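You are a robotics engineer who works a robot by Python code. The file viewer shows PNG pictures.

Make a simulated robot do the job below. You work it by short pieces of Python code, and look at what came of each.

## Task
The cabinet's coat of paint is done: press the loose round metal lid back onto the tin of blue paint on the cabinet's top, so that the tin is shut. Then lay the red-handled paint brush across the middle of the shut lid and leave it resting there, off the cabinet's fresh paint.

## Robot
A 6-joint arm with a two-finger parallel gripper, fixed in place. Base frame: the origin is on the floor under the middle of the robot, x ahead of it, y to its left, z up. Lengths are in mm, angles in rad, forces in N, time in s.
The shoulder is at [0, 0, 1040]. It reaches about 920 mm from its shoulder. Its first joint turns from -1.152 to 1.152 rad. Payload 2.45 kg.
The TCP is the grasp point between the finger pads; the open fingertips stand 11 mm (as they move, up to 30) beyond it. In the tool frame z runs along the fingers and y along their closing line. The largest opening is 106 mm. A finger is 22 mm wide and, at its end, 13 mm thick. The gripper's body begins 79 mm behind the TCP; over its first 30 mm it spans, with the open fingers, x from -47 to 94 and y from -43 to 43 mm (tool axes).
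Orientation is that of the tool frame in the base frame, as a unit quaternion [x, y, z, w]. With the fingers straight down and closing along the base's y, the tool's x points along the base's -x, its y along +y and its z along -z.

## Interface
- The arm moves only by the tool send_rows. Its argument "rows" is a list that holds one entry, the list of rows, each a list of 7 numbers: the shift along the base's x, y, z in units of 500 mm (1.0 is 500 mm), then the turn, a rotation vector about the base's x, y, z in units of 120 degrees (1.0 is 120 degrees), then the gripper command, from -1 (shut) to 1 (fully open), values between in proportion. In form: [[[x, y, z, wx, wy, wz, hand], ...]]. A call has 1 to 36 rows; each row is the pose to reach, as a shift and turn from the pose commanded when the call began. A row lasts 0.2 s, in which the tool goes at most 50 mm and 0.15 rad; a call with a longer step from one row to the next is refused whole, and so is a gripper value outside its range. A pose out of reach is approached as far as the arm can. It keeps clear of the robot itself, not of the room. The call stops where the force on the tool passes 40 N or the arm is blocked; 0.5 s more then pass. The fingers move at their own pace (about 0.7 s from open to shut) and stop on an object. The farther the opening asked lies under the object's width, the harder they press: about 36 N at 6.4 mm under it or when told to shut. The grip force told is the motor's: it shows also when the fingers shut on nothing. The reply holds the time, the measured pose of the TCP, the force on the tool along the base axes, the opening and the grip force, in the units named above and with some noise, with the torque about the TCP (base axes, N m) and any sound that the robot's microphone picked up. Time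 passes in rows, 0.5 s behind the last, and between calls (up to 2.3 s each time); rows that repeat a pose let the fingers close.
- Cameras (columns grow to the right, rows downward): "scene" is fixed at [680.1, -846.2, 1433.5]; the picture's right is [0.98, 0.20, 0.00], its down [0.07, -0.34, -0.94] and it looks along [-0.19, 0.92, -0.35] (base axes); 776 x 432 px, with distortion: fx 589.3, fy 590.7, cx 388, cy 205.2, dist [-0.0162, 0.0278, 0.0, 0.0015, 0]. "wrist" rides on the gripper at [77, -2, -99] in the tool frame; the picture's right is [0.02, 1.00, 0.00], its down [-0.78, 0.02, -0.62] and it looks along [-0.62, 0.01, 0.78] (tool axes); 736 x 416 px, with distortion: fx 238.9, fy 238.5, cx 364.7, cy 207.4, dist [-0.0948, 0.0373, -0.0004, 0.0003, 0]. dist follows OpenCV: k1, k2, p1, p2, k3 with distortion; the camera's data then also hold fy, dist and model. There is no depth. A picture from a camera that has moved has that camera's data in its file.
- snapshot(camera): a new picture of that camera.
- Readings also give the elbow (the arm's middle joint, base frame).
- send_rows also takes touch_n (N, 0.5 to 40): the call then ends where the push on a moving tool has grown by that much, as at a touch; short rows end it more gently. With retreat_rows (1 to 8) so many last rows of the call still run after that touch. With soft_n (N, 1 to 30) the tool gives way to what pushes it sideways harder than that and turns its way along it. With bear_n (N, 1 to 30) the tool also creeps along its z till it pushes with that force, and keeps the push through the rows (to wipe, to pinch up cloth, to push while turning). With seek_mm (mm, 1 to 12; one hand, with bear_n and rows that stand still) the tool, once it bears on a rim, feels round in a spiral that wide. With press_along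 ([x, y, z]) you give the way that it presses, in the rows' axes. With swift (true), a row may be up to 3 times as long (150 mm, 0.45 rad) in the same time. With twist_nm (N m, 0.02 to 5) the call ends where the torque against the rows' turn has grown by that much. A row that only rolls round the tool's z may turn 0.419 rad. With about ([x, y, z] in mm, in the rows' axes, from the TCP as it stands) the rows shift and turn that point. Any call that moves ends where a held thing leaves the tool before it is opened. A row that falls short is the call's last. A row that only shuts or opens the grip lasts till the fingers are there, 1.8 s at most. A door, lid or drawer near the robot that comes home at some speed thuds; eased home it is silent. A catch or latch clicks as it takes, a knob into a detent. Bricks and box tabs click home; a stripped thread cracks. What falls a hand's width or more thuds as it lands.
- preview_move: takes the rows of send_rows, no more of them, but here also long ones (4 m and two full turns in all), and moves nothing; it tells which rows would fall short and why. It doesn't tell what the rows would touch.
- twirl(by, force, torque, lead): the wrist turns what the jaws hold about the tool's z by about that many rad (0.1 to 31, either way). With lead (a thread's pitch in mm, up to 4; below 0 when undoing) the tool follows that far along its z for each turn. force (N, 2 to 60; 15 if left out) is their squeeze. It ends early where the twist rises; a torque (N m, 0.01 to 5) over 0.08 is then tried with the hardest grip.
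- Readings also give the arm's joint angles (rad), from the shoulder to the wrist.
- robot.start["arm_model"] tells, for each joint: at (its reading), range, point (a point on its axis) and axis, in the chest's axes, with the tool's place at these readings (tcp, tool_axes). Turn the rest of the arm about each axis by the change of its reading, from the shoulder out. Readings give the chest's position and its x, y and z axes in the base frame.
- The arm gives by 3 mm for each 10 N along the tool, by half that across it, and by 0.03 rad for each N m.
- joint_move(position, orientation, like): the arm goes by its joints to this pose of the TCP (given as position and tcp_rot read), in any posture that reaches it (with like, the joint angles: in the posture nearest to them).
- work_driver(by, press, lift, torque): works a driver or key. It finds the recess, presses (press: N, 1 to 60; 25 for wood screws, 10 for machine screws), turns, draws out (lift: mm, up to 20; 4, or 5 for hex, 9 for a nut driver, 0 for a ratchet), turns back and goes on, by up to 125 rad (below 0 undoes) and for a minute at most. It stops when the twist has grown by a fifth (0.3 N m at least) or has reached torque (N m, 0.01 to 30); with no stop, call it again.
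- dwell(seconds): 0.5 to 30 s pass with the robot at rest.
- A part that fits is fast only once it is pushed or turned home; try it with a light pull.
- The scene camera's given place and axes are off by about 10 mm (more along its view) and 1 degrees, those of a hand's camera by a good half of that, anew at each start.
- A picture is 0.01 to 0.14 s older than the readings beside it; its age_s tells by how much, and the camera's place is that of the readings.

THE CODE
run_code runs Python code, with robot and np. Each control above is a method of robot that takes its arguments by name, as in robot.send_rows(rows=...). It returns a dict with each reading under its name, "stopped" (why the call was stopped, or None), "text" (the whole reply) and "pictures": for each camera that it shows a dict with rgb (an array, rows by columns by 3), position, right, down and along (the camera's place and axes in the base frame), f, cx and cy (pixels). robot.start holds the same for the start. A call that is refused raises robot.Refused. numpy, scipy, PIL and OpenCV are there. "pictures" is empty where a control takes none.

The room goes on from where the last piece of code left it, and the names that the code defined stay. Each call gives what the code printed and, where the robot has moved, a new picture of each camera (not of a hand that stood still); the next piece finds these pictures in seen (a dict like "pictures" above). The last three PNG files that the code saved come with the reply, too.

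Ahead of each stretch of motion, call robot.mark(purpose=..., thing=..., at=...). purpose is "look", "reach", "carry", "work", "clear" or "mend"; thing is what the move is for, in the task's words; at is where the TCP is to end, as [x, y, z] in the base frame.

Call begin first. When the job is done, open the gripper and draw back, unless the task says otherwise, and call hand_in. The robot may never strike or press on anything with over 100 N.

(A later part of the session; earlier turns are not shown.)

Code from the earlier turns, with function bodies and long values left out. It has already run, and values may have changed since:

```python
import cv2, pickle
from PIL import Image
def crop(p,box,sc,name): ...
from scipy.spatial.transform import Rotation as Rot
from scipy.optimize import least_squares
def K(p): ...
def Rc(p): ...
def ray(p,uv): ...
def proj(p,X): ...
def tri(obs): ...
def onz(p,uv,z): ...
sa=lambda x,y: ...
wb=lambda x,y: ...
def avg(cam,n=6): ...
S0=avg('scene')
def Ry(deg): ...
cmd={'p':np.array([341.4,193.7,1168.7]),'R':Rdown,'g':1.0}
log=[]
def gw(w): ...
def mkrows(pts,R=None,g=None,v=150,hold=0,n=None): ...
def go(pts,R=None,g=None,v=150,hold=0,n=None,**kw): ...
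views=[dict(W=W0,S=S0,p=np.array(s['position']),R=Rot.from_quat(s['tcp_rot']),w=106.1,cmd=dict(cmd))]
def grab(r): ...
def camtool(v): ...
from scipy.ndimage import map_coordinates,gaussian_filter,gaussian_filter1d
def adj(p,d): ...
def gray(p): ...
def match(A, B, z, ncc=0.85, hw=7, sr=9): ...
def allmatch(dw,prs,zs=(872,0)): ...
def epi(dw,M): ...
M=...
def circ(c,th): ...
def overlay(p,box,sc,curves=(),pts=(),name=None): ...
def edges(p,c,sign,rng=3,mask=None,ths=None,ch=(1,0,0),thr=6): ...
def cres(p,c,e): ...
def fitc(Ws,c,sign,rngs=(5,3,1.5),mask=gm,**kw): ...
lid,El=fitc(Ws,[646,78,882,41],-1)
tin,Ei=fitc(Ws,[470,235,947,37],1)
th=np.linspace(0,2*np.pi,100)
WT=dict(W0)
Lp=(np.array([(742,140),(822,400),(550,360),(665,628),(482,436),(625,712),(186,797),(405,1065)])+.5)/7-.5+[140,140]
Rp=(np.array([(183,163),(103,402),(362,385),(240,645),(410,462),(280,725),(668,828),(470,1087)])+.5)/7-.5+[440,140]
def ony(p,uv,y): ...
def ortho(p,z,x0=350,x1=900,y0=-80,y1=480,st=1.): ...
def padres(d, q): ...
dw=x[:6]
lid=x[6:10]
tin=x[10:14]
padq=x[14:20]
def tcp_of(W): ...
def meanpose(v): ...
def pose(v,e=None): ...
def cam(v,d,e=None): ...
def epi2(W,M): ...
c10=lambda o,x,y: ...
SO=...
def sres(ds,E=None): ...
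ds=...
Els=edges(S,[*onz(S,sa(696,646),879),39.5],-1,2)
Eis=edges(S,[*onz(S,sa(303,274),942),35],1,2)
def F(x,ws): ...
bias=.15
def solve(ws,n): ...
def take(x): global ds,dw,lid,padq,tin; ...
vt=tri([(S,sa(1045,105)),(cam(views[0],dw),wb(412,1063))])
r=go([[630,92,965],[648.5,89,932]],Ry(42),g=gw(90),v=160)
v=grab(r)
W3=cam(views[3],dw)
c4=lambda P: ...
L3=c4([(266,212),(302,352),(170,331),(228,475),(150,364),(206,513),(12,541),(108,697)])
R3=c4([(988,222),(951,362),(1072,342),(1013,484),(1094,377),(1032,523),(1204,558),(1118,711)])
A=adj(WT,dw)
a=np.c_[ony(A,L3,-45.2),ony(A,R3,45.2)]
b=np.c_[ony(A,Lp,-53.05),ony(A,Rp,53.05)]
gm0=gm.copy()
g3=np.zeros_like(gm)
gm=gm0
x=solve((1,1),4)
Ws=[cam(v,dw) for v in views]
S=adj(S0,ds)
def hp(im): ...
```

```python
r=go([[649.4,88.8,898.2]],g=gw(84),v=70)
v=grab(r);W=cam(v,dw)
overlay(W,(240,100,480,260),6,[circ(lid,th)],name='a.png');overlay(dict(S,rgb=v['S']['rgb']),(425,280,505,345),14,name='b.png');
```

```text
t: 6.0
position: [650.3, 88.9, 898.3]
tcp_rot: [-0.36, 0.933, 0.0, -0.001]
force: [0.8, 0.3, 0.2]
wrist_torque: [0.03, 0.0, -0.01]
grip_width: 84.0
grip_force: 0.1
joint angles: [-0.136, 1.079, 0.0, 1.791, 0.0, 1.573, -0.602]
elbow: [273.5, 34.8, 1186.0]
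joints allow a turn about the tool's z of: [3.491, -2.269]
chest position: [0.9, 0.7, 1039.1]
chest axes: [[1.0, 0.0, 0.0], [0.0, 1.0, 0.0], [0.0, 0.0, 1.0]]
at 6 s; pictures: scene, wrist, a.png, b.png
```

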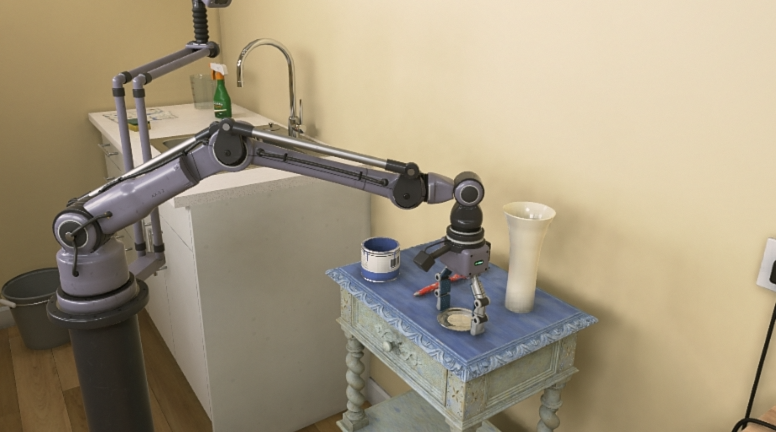

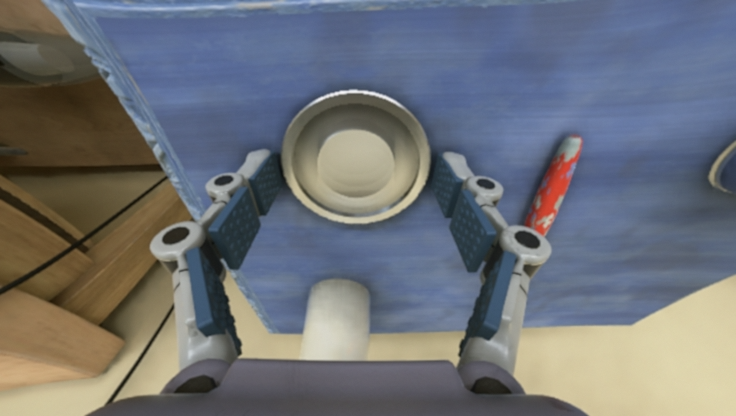

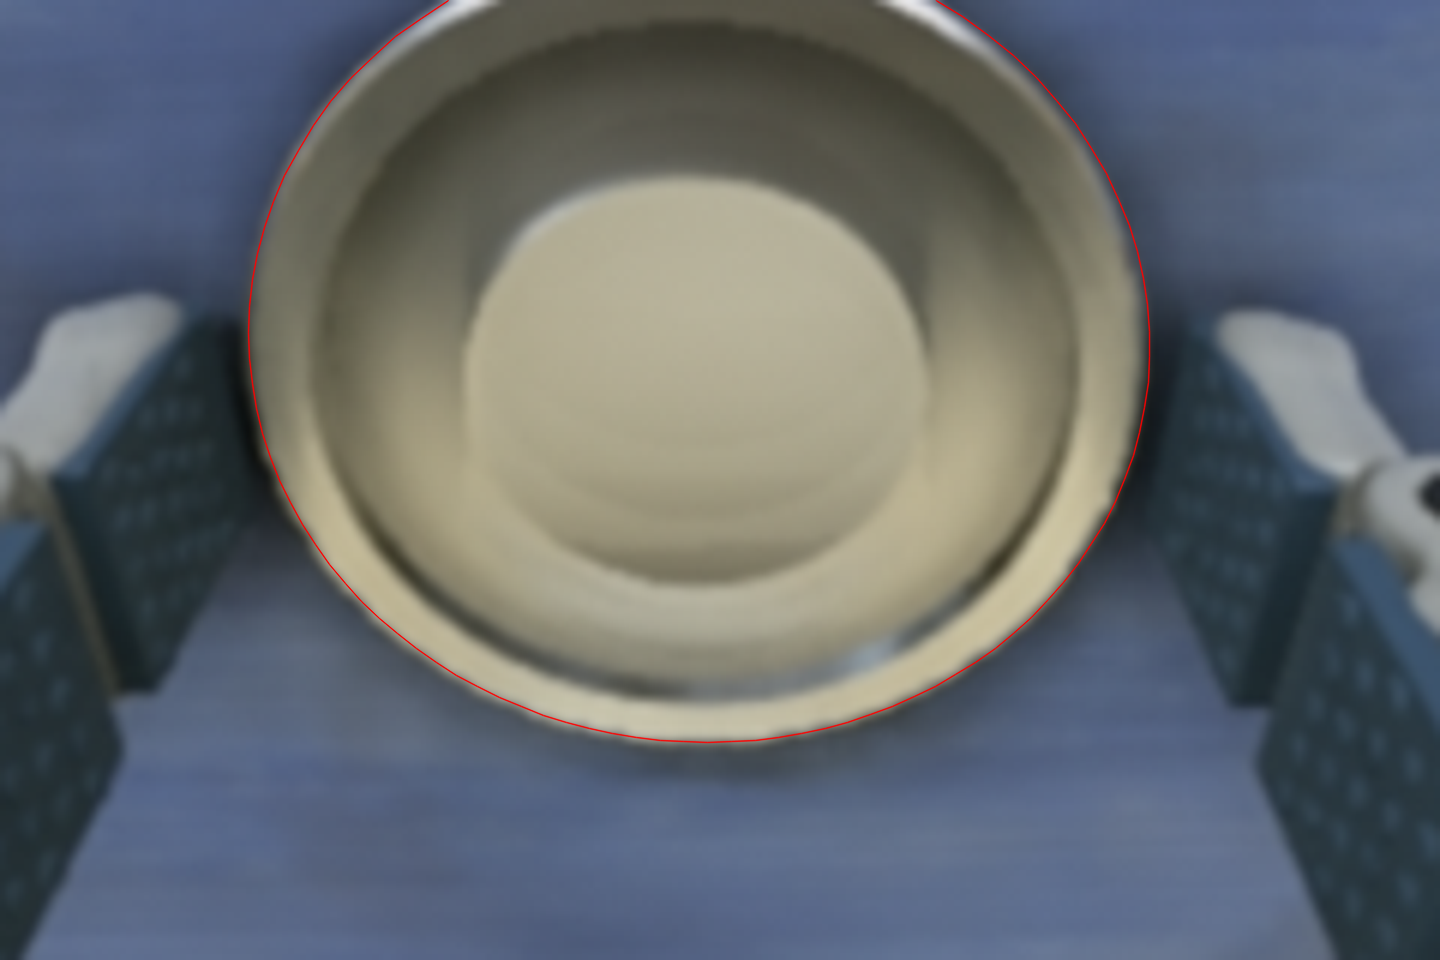

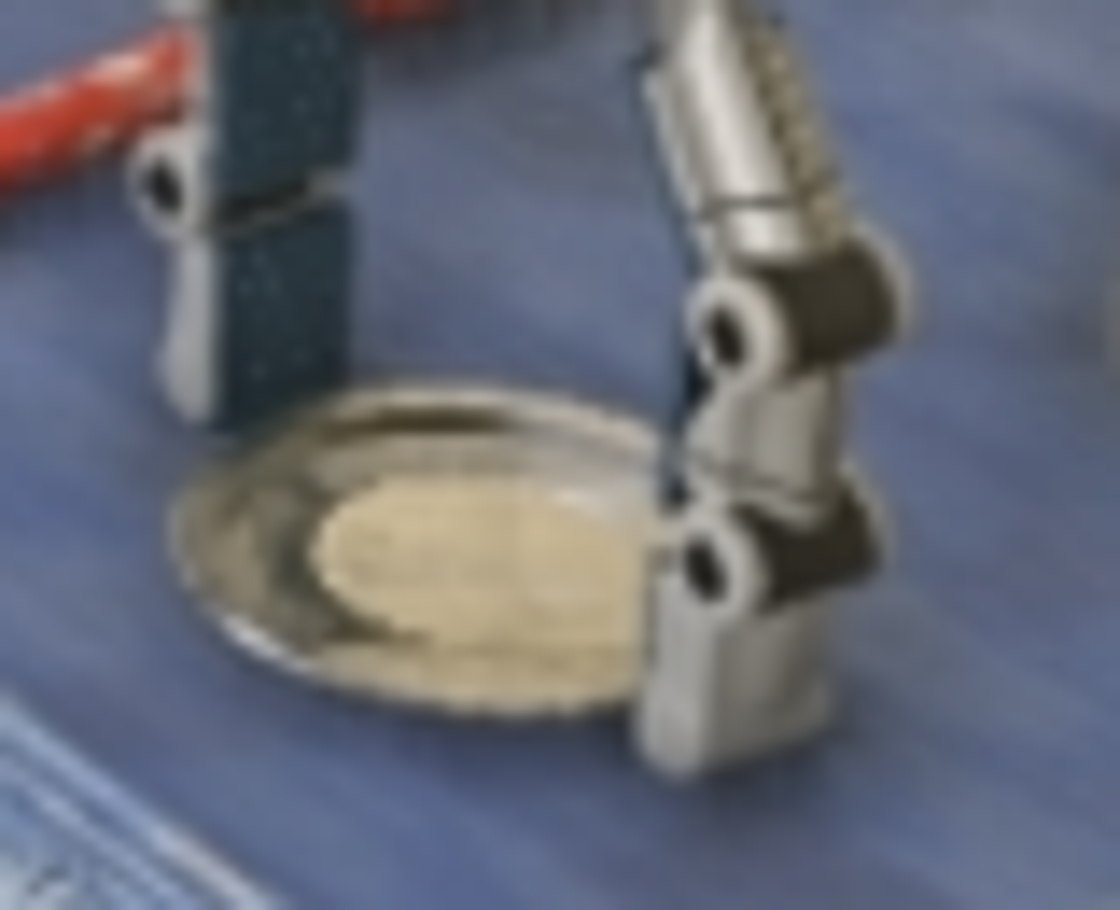

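```python
c6=lambda P:(np.array(P)+.5)/6-.5+[240,100]
A=adj(WT,dw)
print(ony(A,c6([(225,318),(262,500),(82,476),(158,692),(45,525),(125,745)]),-42))
print(ony(A,c6([(1187,325),(1140,515),(1310,490),(1232,705),(1338,540),(1255,765)]),42))
r=go([cmd['p']],g=gw(72),n=3,hold=2)
v=grab(r);W=cam(v,dw)
overlay(W,(240,80,480,240),6,[circ(lid,th)],name='a.png');overlay(dict(S,rgb=v['S']['rgb']),(425,280,505,345),14,name='b.png');
```

```text
[[  6.54 -42.    24.44]
 [-12.3  -42.    24.2 ]
 [ 10.21 -42.    -7.52]
 [-10.67 -42.    -5.92]
 [ 10.52 -42.   -14.  ]
 [ -9.74 -42.   -13.08]]
[[  8.51  42.    23.3 ]
 [-11.92  42.    24.22]
 [ 11.74  42.    -8.42]
 [ -9.14  42.    -6.77]
 [ 11.7   42.   -14.38]
 [ -9.25  42.   -13.46]]
t: 7.6
position: [649.0, 89.6, 901.1]
tcp_rot: [-0.36, 0.933, 0.0, 0.0]
force: [0.8, -0.6, 7.8]
mean force: [0.32, 0.04, 5.83]
wrist_torque: [0.04, 0.03, -0.01]
grip_width: 78.0
grip_force: 21.0
joint angles: [-0.136, 1.073, 0.0, 1.787, 0.0, 1.571, -0.602]
elbow: [271.7, 35.6, 1188.3]
joints allow a turn about the tool's z of: [3.491, -2.269]
chest position: [0.8, 0.7, 1039.1]
chest axes: [[1.0, 0.0, 0.0001], [0.0, 1.0, 0.0], [-0.0001, 0.0, 1.0]]
at 8 s; pictures: scene, wrist, a.png, b.png
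```

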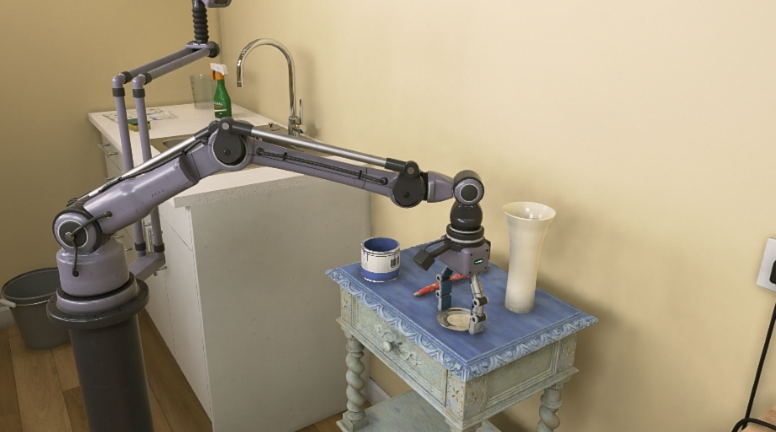

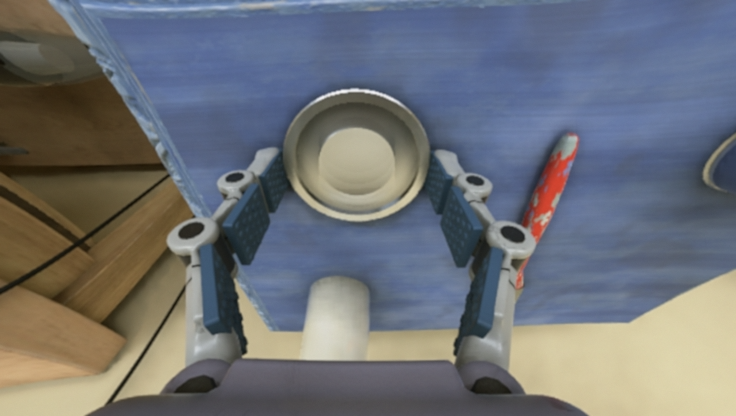

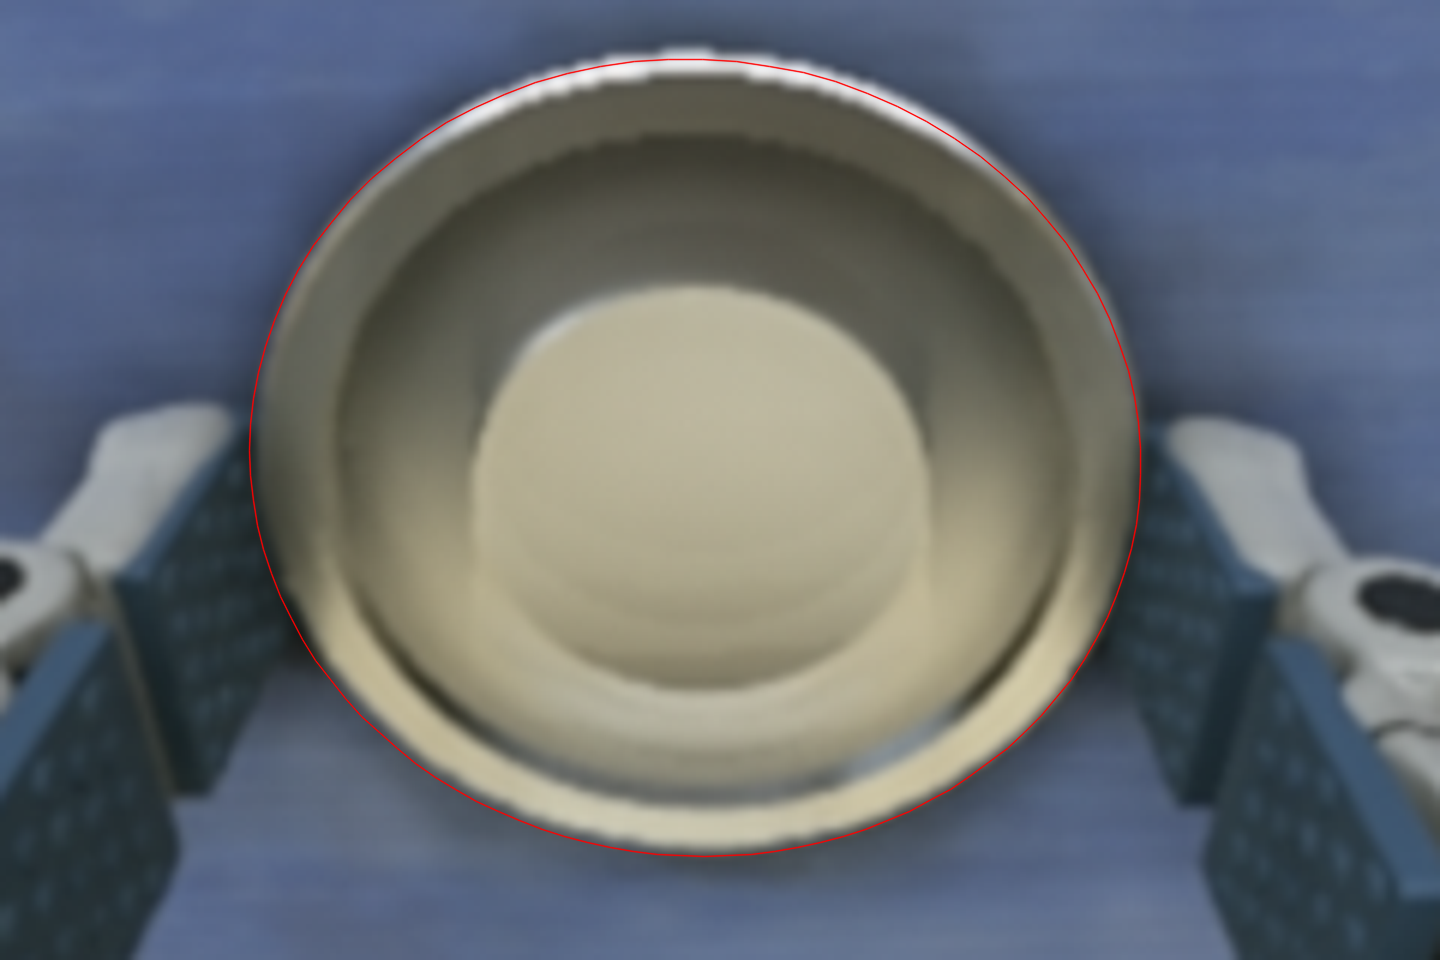

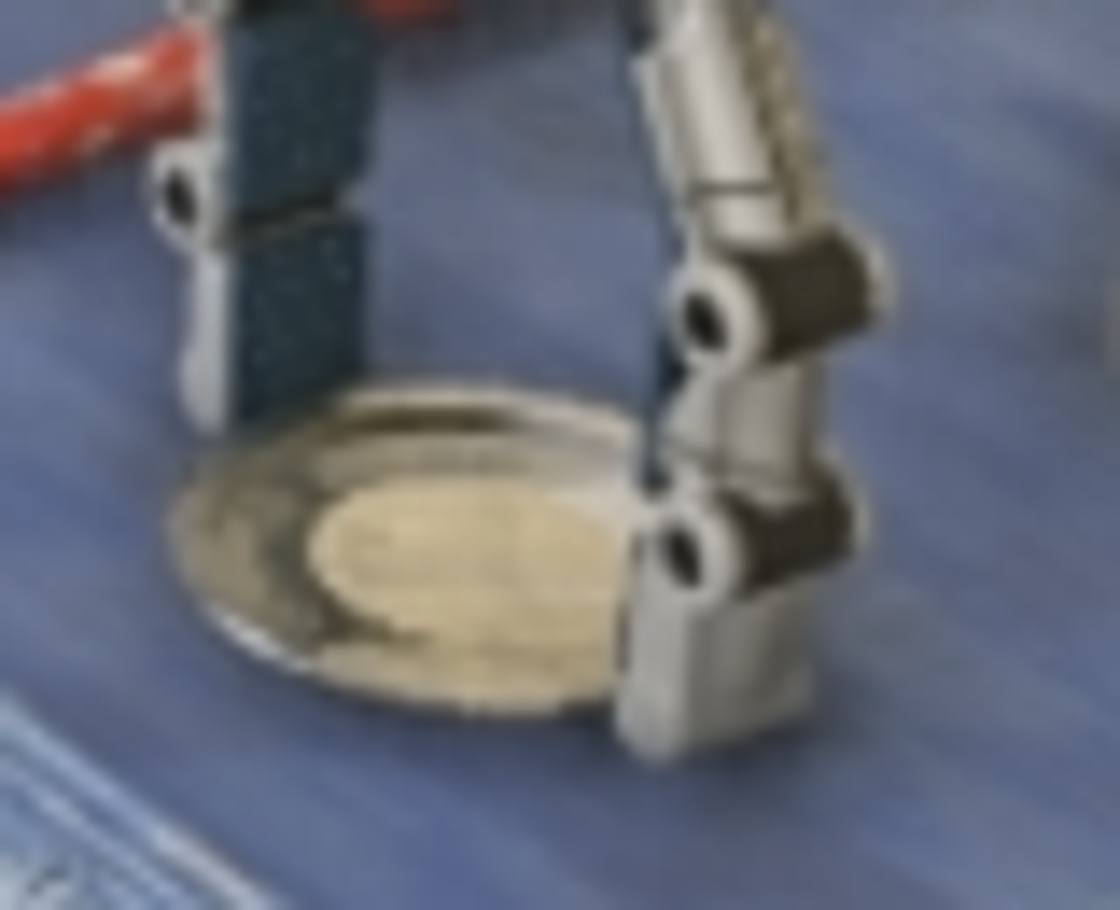

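```python
views[-1]['nocmd']=True;views[-1].pop('mp',None)
robot.mark(purpose='carry',thing='round metal lid',at=[476,240,966])
r=go([[645,93,940],[590,141,995],[510,211,1002],[475.8,240.3,990]],v=190)
v=grab(r);W=cam(v,dw)
overlay(W,(260,40,460,240),6,[circ(tin,th),circ([*tin[:3],40.5],th)],name='a.png');overlay(dict(S,rgb=v['S']['rgb']),(340,200,420,290),12,name='b.png');
```

```text
t: 10.3
position: [476.4, 240.0, 990.2]
tcp_rot: [-0.36, 0.933, -0.001, 0.0]
force: [0.1, -1.0, 1.0]
wrist_torque: [0.0, 0.0, -0.02]
grip_width: 78.0
grip_force: 20.6
joint angles: [-0.466, 0.538, 0.0, 1.894, -0.002, 1.571, -0.271]
elbow: [143.2, 72.1, 1307.1]
joints allow a turn about the tool's z of: [3.142, -2.618]
chest position: [0.9, 0.7, 1039.1]
chest axes: [[1.0, 0.0, 0.0], [0.0, 1.0, 0.0], [0.0, 0.0, 1.0]]
at 10 s; pictures: scene, wrist, a.png, b.png
```

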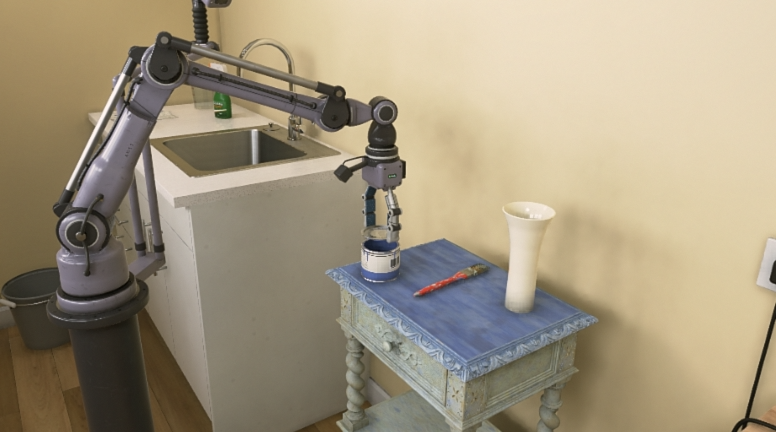

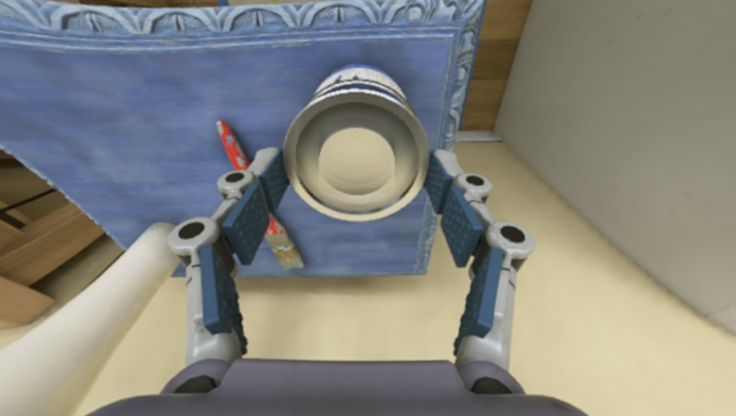

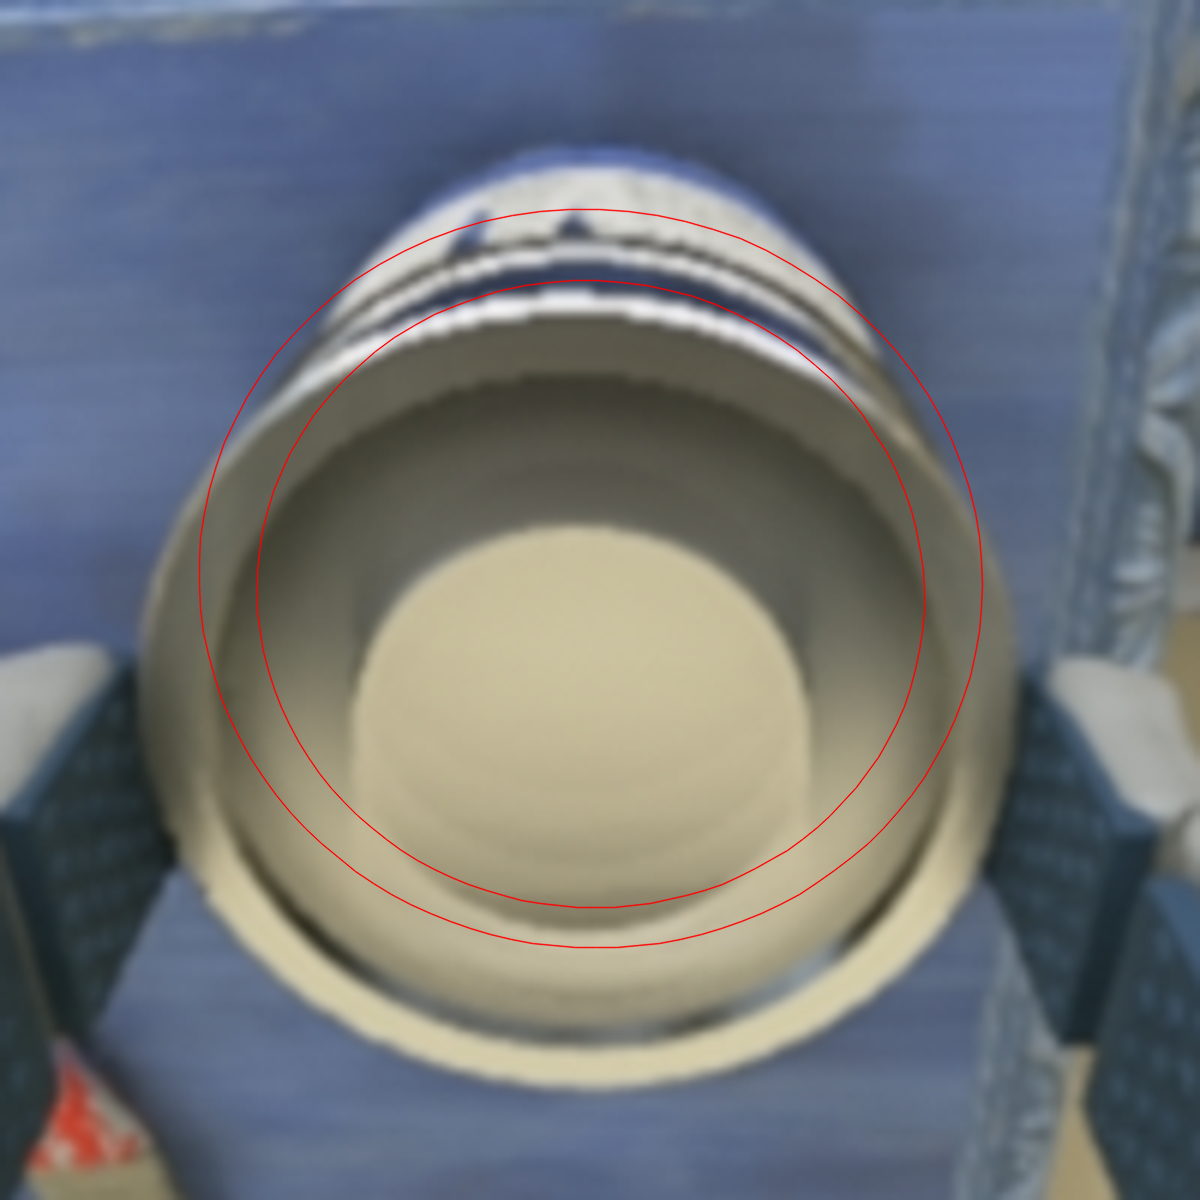

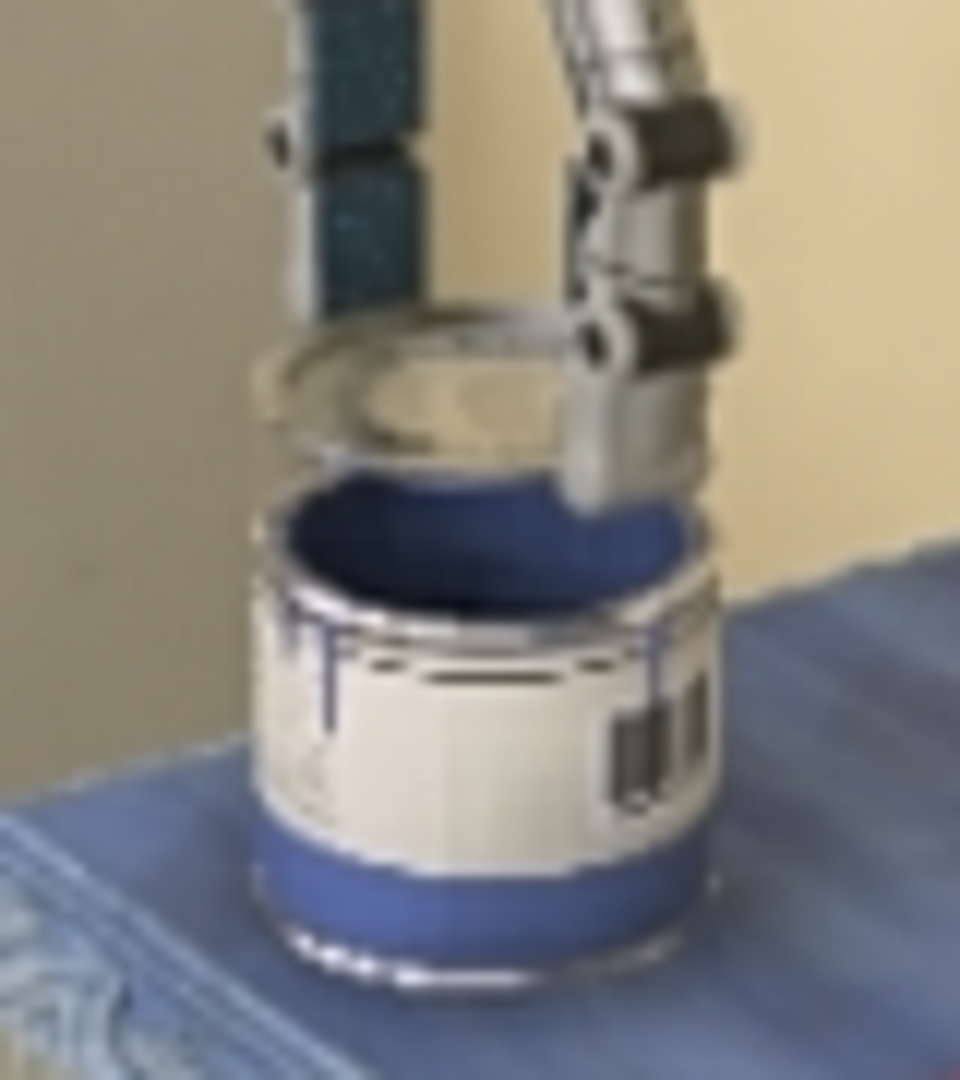

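```python
print(len(views))
v6=views[6];WTl=adj(dict(WT,rgb=v6['W']['rgb']),dw)
# lid in the tool frame, before (view5) and after the lift
for k in(5,6):
    P=adj(dict(WT,rgb=views[k]['W']['rgb']),dw)
    e=edges(P,[0,0,21.7,38.9],-1,2,thr=8)
    f=least_squares(lambda c:cres(P,[*c,lid[3]],e)-bias,[0,0,21.7],loss='soft_l1',f_scale=.3);print('lid in tool',f.x,len(e));lt=f.x
    e2=edges(P,[0,0,23,20],-1,4,thr=4)
    f=least_squares(lambda c:cres(P,[c[0],c[1],23,c[2]],e2),[0,0,20],loss='soft_l1',f_scale=.3);print('   boss',f.x)
g6=np.zeros_like(gm0);cv2.fillPoly(g6,[np.array([(250,143),(285,143),(295,190),(262,235),(240,300),(252,355),(450,355),(465,290),(420,192),(430,145),(460,147),(500,178),(540,235),(550,385),(610,416),(70,416),(170,385),(160,230),(213,172)])],1)
cv2.ellipse(g6,(356,155),(76,69),0,0,360,1,-1)
g4=g6|g3
masks=[gm0,gm0,gm0,g3,g4,g4,g6]
Ws=[cam(v,dw) for v in views]
# label's lower edge
def facing(p,c,half=60):
    a=np.arctan2(*(p['position'][:2]-c[:2])[::-1]);return a+np.radians(np.linspace(-half,half,40))
e=np.array([(470+(x+.5)/7-.5,70+(y+.5)/7-.5) for x,y in[(135,540),(200,390),(300,275),(400,212),(500,178)]])
f=least_squares(lambda z:cres(Ws[2],[*tin[:2],z[0],38.5],e),[890]);lab=np.array([f.x[0],38.5]);print(lab,f.fun)
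Eb=[edges(Ws[k],[*tin[:2],*lab],-1,3,masks[k],ths=facing(Ws[k],tin,45 if k==6 else 60),thr=12) if k in(0,1,2,3,6) else np.zeros((0,2)) for k in range(7)]
Ebs=edges(S,[*tin[:2],*lab],-1,2,ths=facing(S,tin),thr=12)
print([(len(e),np.median(cres(p,[*tin[:2],*lab],e)).round(2)) for p,e in zip(Ws+[S],Eb+[Ebs]) if len(e)>1])
El=El[:4]+[edges(Ws[4],lid,-1,2),np.zeros((0,2)),np.zeros((0,2))];El[3]=edges(Ws[3],lid,-1,2);Ei=Ei[:4]+[np.zeros((0,2))]*3
gm=cv2.dilate(g6,np.ones((3,3),np.uint8))|gm0
for a_,b_,z in((2,6,868),(1,6,868),(0,6,868),(2,6,884),(1,6,884)):
    o=match(Ws[a_],Ws[b_],z);print(len(o))
    if len(o)>1:M.append((a_,b_,z,np.array([k[0] for k in o],float),np.array([k[1] for k in o])))
gm=gm0
def F2(y):
    x=y[2:];d=x[:6];E=x[26:].reshape(-1,6);W=[cam(v,d,e) for v,e in zip(views,E)]+[adj(S0,x[20:26])]
    return np.concatenate([F(x,(1,1))]+[(cres(p,[x[10],x[11],y[0],y[1]],e)-bias)/.4 for p,e in zip(W,Eb+[Ebs]) if len(e)>1])
f=least_squares(F2,np.r_[lab,dw,lid,tin,padq,ds,np.zeros(42)],loss='soft_l1',f_scale=1.5,x_scale='jac');y=f.x
lab=y[:2];take(y[2:]);print('lab',lab,'dw',dw,'lid',lid,'tin',tin,'ds',ds);print(y[28:].reshape(-1,6))
Ws=[cam(v,dw) for v in views];S=adj(S0,ds)
p6,R6=pose(v6);print('tcp',p6,'lid',p6+R6.apply(lt),'tin in tool',R6.inv().apply(tin[:3]-p6))
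overlay(Ws[6],(290,50,425,130),10,[circ([*tin[:2],*lab],th),circ([*tin[:3],39],th)],[Eb[6]],name='a.png')
overlay(Ws[2],(470,70,650,220),7,[circ([*tin[:2],*lab],th),circ([*tin[:3],39],th),circ(tin,th),circ([*tin[:2],875,39],th)],name='b.png')
overlay(dict(S,rgb=v6['S']['rgb']),(350,215,410,290),14,[circ([*tin[:3],39],th),circ([*(p6+R6.apply(lt)),39],th)],name='c.png');
```

```text
7
lid in tool [ 0.17 -0.23 22.7 ] 119
   boss [ 0.69 -0.21 20.62]
lid in tool [ 0.17 -0.22 22.7 ] 116
   boss [ 0.42 -0.19 20.8 ]
[893.17  38.5 ] [-0.03 -0.74  0.13  0.33  0.52]
[(40, np.float64(-0.1)), (40, np.float64(0.2)), (37, np.float64(-0.8)), (40, np.float64(-1.2)), (40, np.float64(-0.91))]
33
25
10
6
24
lab [895.98  39.4 ] dw [ 4.15  5.71 15.51 -0.26  0.37 -0.06] lid [649.81  88.8  878.3   38.95] tin [476.35 240.81 940.77  34.6 ] ds [  8.18 -11.4    2.37  -0.26   1.15  -0.16]
[[ 0.23  1.21  0.16 -0.18 -0.06 -0.06]
 [ 0.08 -0.37 -0.1  -0.02  0.03  0.04]
 [ 0.45 -0.02 -0.31  0.11  0.04 -0.06]
 [ 0.03  0.26 -0.23  0.02 -0.03  0.  ]
 [-0.24 -0.05  0.22 -0.03  0.04 -0.  ]
 [ 0.   -0.   -0.    0.    0.    0.  ]
 [-0.78 -0.55  0.24  0.03 -0.01  0.08]]
tcp [475.26 239.71 990.93] lid [475.31 239.43 968.23] tin in tool [-1.51  0.11 50.16]
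at 10 s; pictures: a.png, b.png, c.png
```

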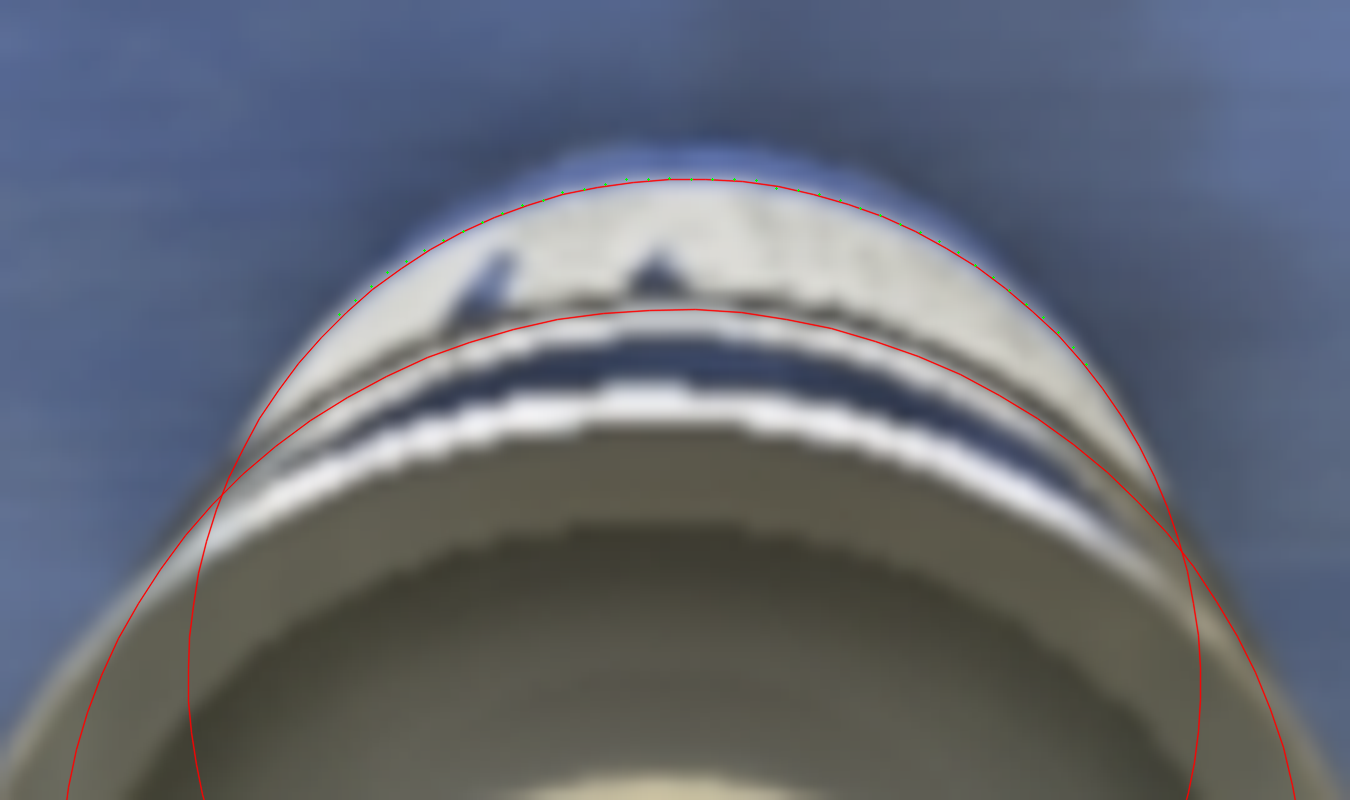

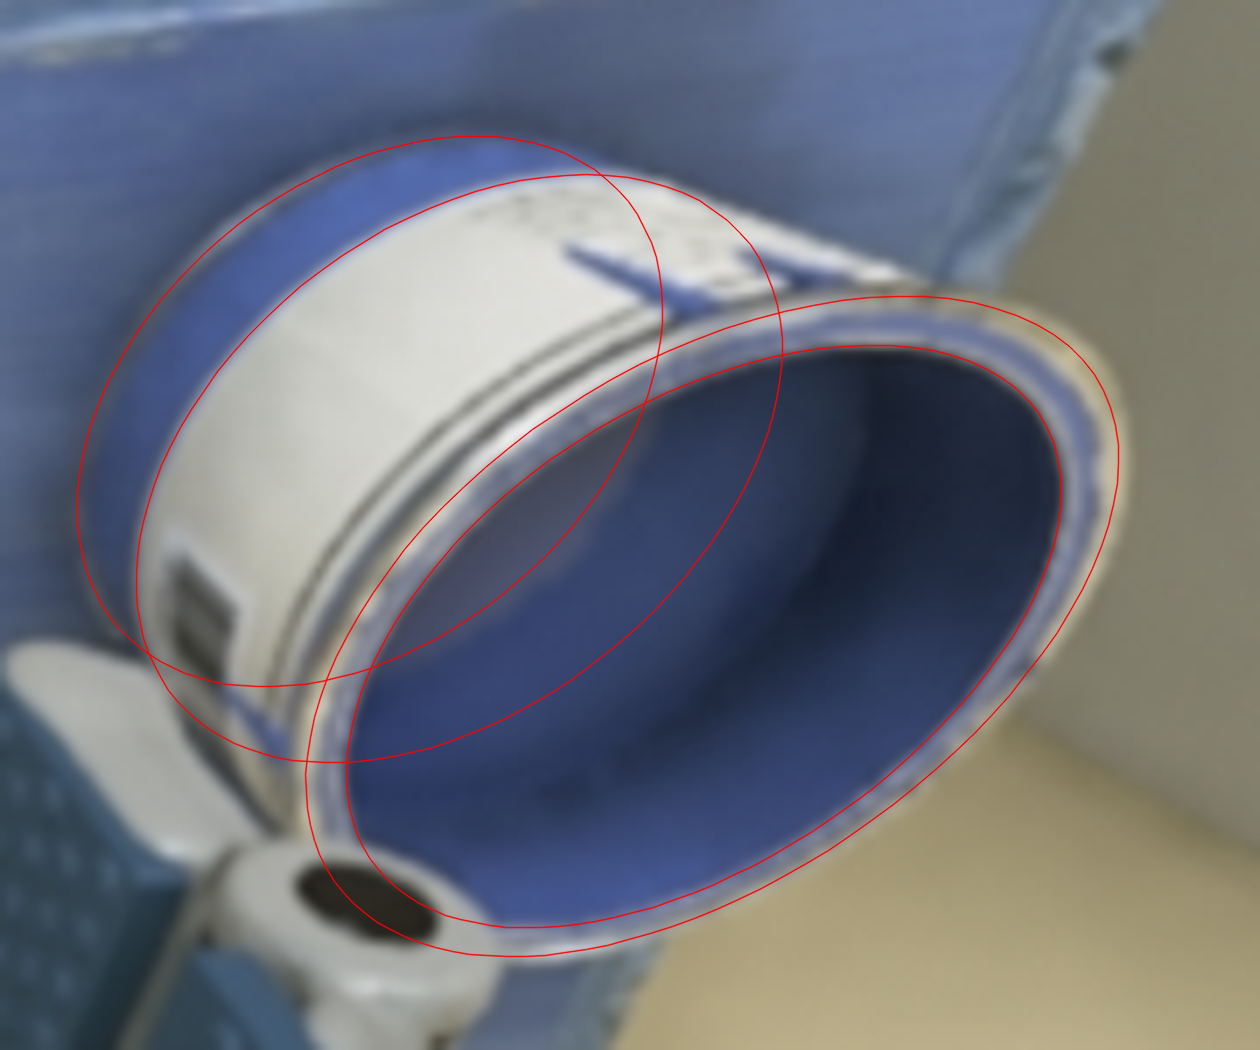

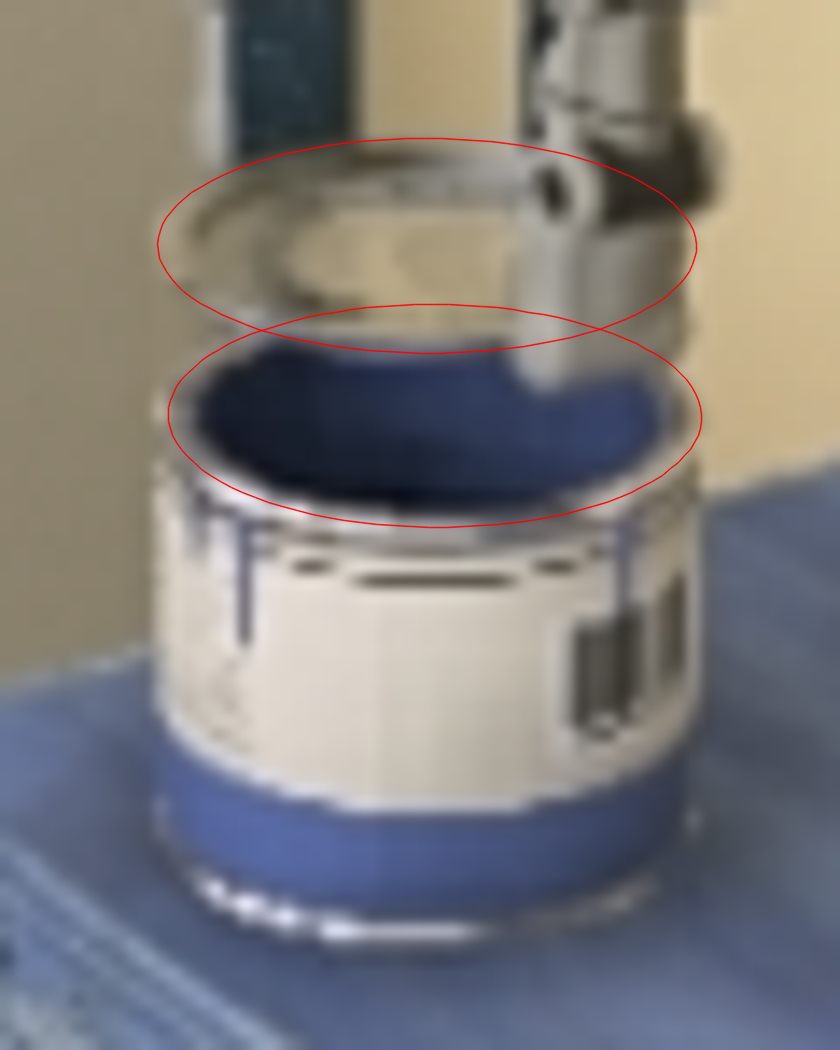

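```python
r=go([[476.7,241.6,976],[476.7,241.6,961]],v=30,touch_n=6)
print(r['stopped'])
v=grab(r);v['nocmd']=True;W=cam(v,dw)
overlay(W,(260,50,460,240),6,[circ([*tin[:2],*lab],th)],name='a.png');overlay(dict(S,rgb=v['S']['rgb']),(345,215,415,290),14,name='b.png');
print(tcp_of(v['W'])[0])
```

```text
t: 12.4
position: [477.2, 240.6, 966.6]
tcp_rot: [-0.36, 0.933, -0.001, 0.0]
force: [0.2, 0.2, -0.1]
wrist_torque: [-0.04, 0.02, 0.02]
grip_width: 78.0
grip_force: 21.1
joint angles: [-0.468, 0.571, 0.0, 1.963, -0.002, 1.571, -0.269]
elbow: [150.7, 76.8, 1302.5]
joints allow a turn about the tool's z of: [3.142, -2.618]
chest position: [0.9, 0.7, 1039.1]
chest axes: [[1.0, 0.0, 0.0], [0.0, 1.0, 0.0], [0.0, 0.0, 1.0]]
stopped in row 8: the force on the tool changed by as much as was asked; the commanded pose now lies on the row's line, as far along as the tool got
stopped in row 8: the force on the tool changed by as much as was asked; the commanded pose now lies on the row's line, as far along as the tool got
[476.85 241.14 966.05]
at 12 s; pictures: scene, wrist, a.png, b.png
```

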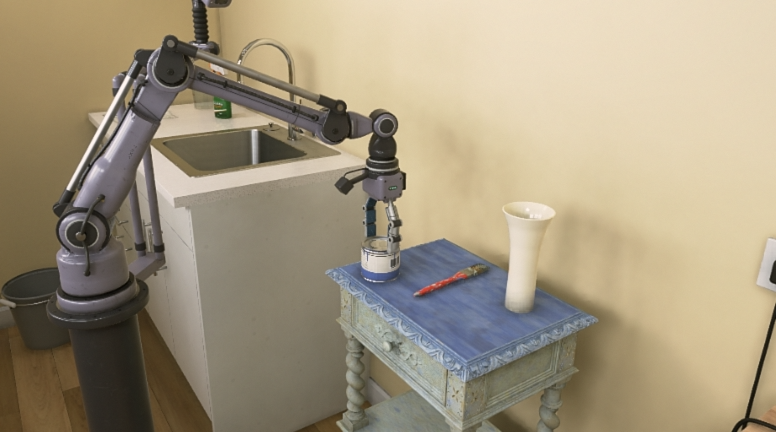

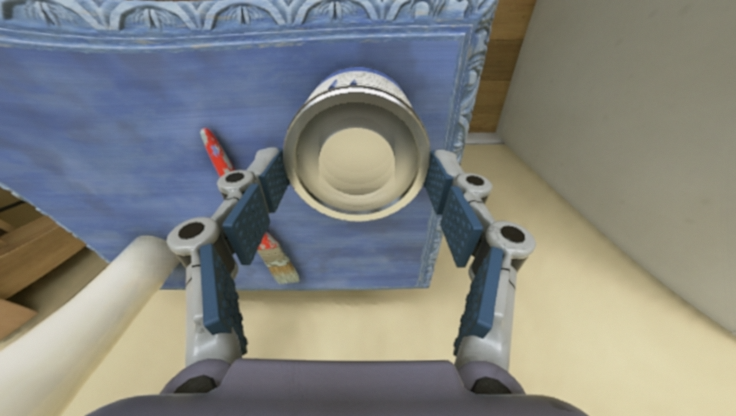

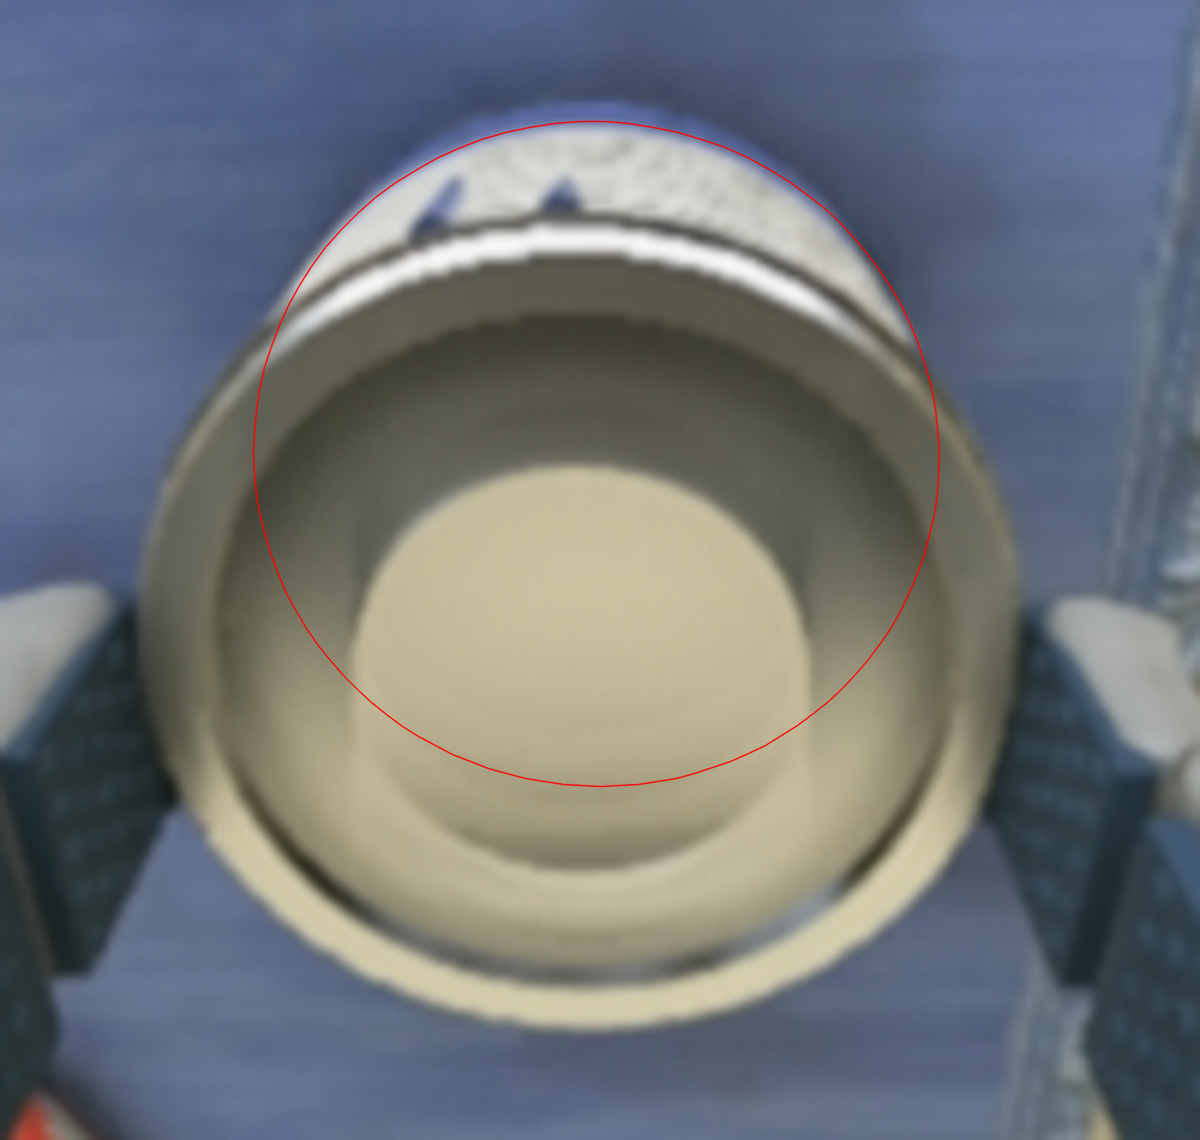

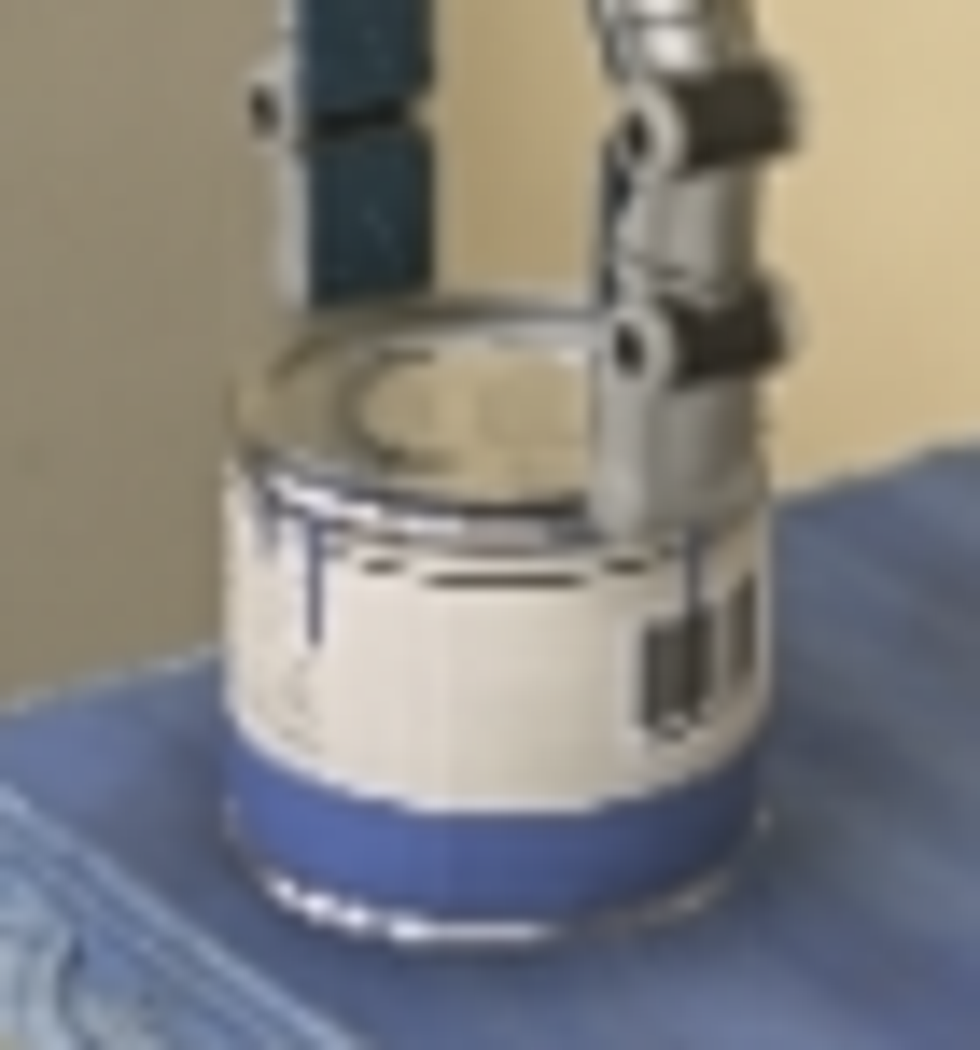

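```python
cmd['p']=np.array([476.7,241.6,966.0])
def seq(L,**kw):
    rows=[[float(a) for a in [*((np.array(p)-cmd['p'])/500),0,0,0,gw(w)]] for p,w in L]
    r=robot.send_rows(rows=[rows],**kw)
    cmd.update(p=np.array(L[-1][0] if r['stopped'] is None else r['position'],float),g=gw(L[-1][1]))
    log.append((dict(cmd),{k:v for k,v in r.items() if k!='pictures'}));print(r['text']);return r
X,Y=476.7,241.6
robot.mark(purpose='clear',thing='round metal lid',at=[X,Y,964])
r=seq([([X,Y,964.2],77),([X,Y,964],86)])
assert r['grip_width']>82
robot.mark(purpose='reach',thing='middle of the round metal lid',at=[X,Y,980])
r=seq([([X,Y,970],86),([X,Y,978],86),([X,Y,983],75),([X,Y,984],48),([X,Y,983],22),([X,Y,980],0)])
v=grab(r);W=cam(v,dw)
overlay(W,(260,50,460,240),6,[circ([*tin[:2],*lab],th),circ([*tin[:2],943.3,39],th)],name='a.png');overlay(dict(S,rgb=v['S']['rgb']),(345,215,415,290),14,name='b.png');
print(tcp_of(v['W'])[0])
```

```text
t: 13.1
position: [477.3, 242.2, 964.7]
tcp_rot: [-0.36, 0.933, -0.001, 0.0]
force: [0.0, 0.6, -0.8]
wrist_torque: [-0.03, 0.0, 0.04]
grip_width: 85.4
grip_force: 0.1
joint angles: [-0.469, 0.574, 0.0, 1.97, -0.002, 1.571, -0.267]
elbow: [151.0, 75.9, 1301.8]
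joints allow a turn about the tool's z of: [3.142, -2.618]
chest position: [0.9, 0.7, 1039.1]
chest axes: [[1.0, 0.0, 0.0], [0.0, 1.0, 0.0], [0.0, 0.0, 1.0]]
t: 14.6
position: [477.0, 240.4, 980.9]
tcp_rot: [-0.36, 0.933, -0.001, 0.0]
force: [-0.1, 0.5, -0.8]
wrist_torque: [0.01, 0.02, -0.02]
grip_width: 0.3
grip_force: 27.5
joint angles: [-0.468, 0.553, 0.0, 1.922, -0.002, 1.571, -0.269]
elbow: [148.9, 73.7, 1306.1]
joints allow a turn about the tool's z of: [3.142, -2.618]
chest position: [0.9, 0.7, 1039.1]
chest axes: [[1.0, 0.0, 0.0], [0.0, 1.0, 0.0], [0.0, 0.0, 1.0]]
[476.56 240.78 980.99]
at 15 s; pictures: scene, wrist, a.png, b.png
```

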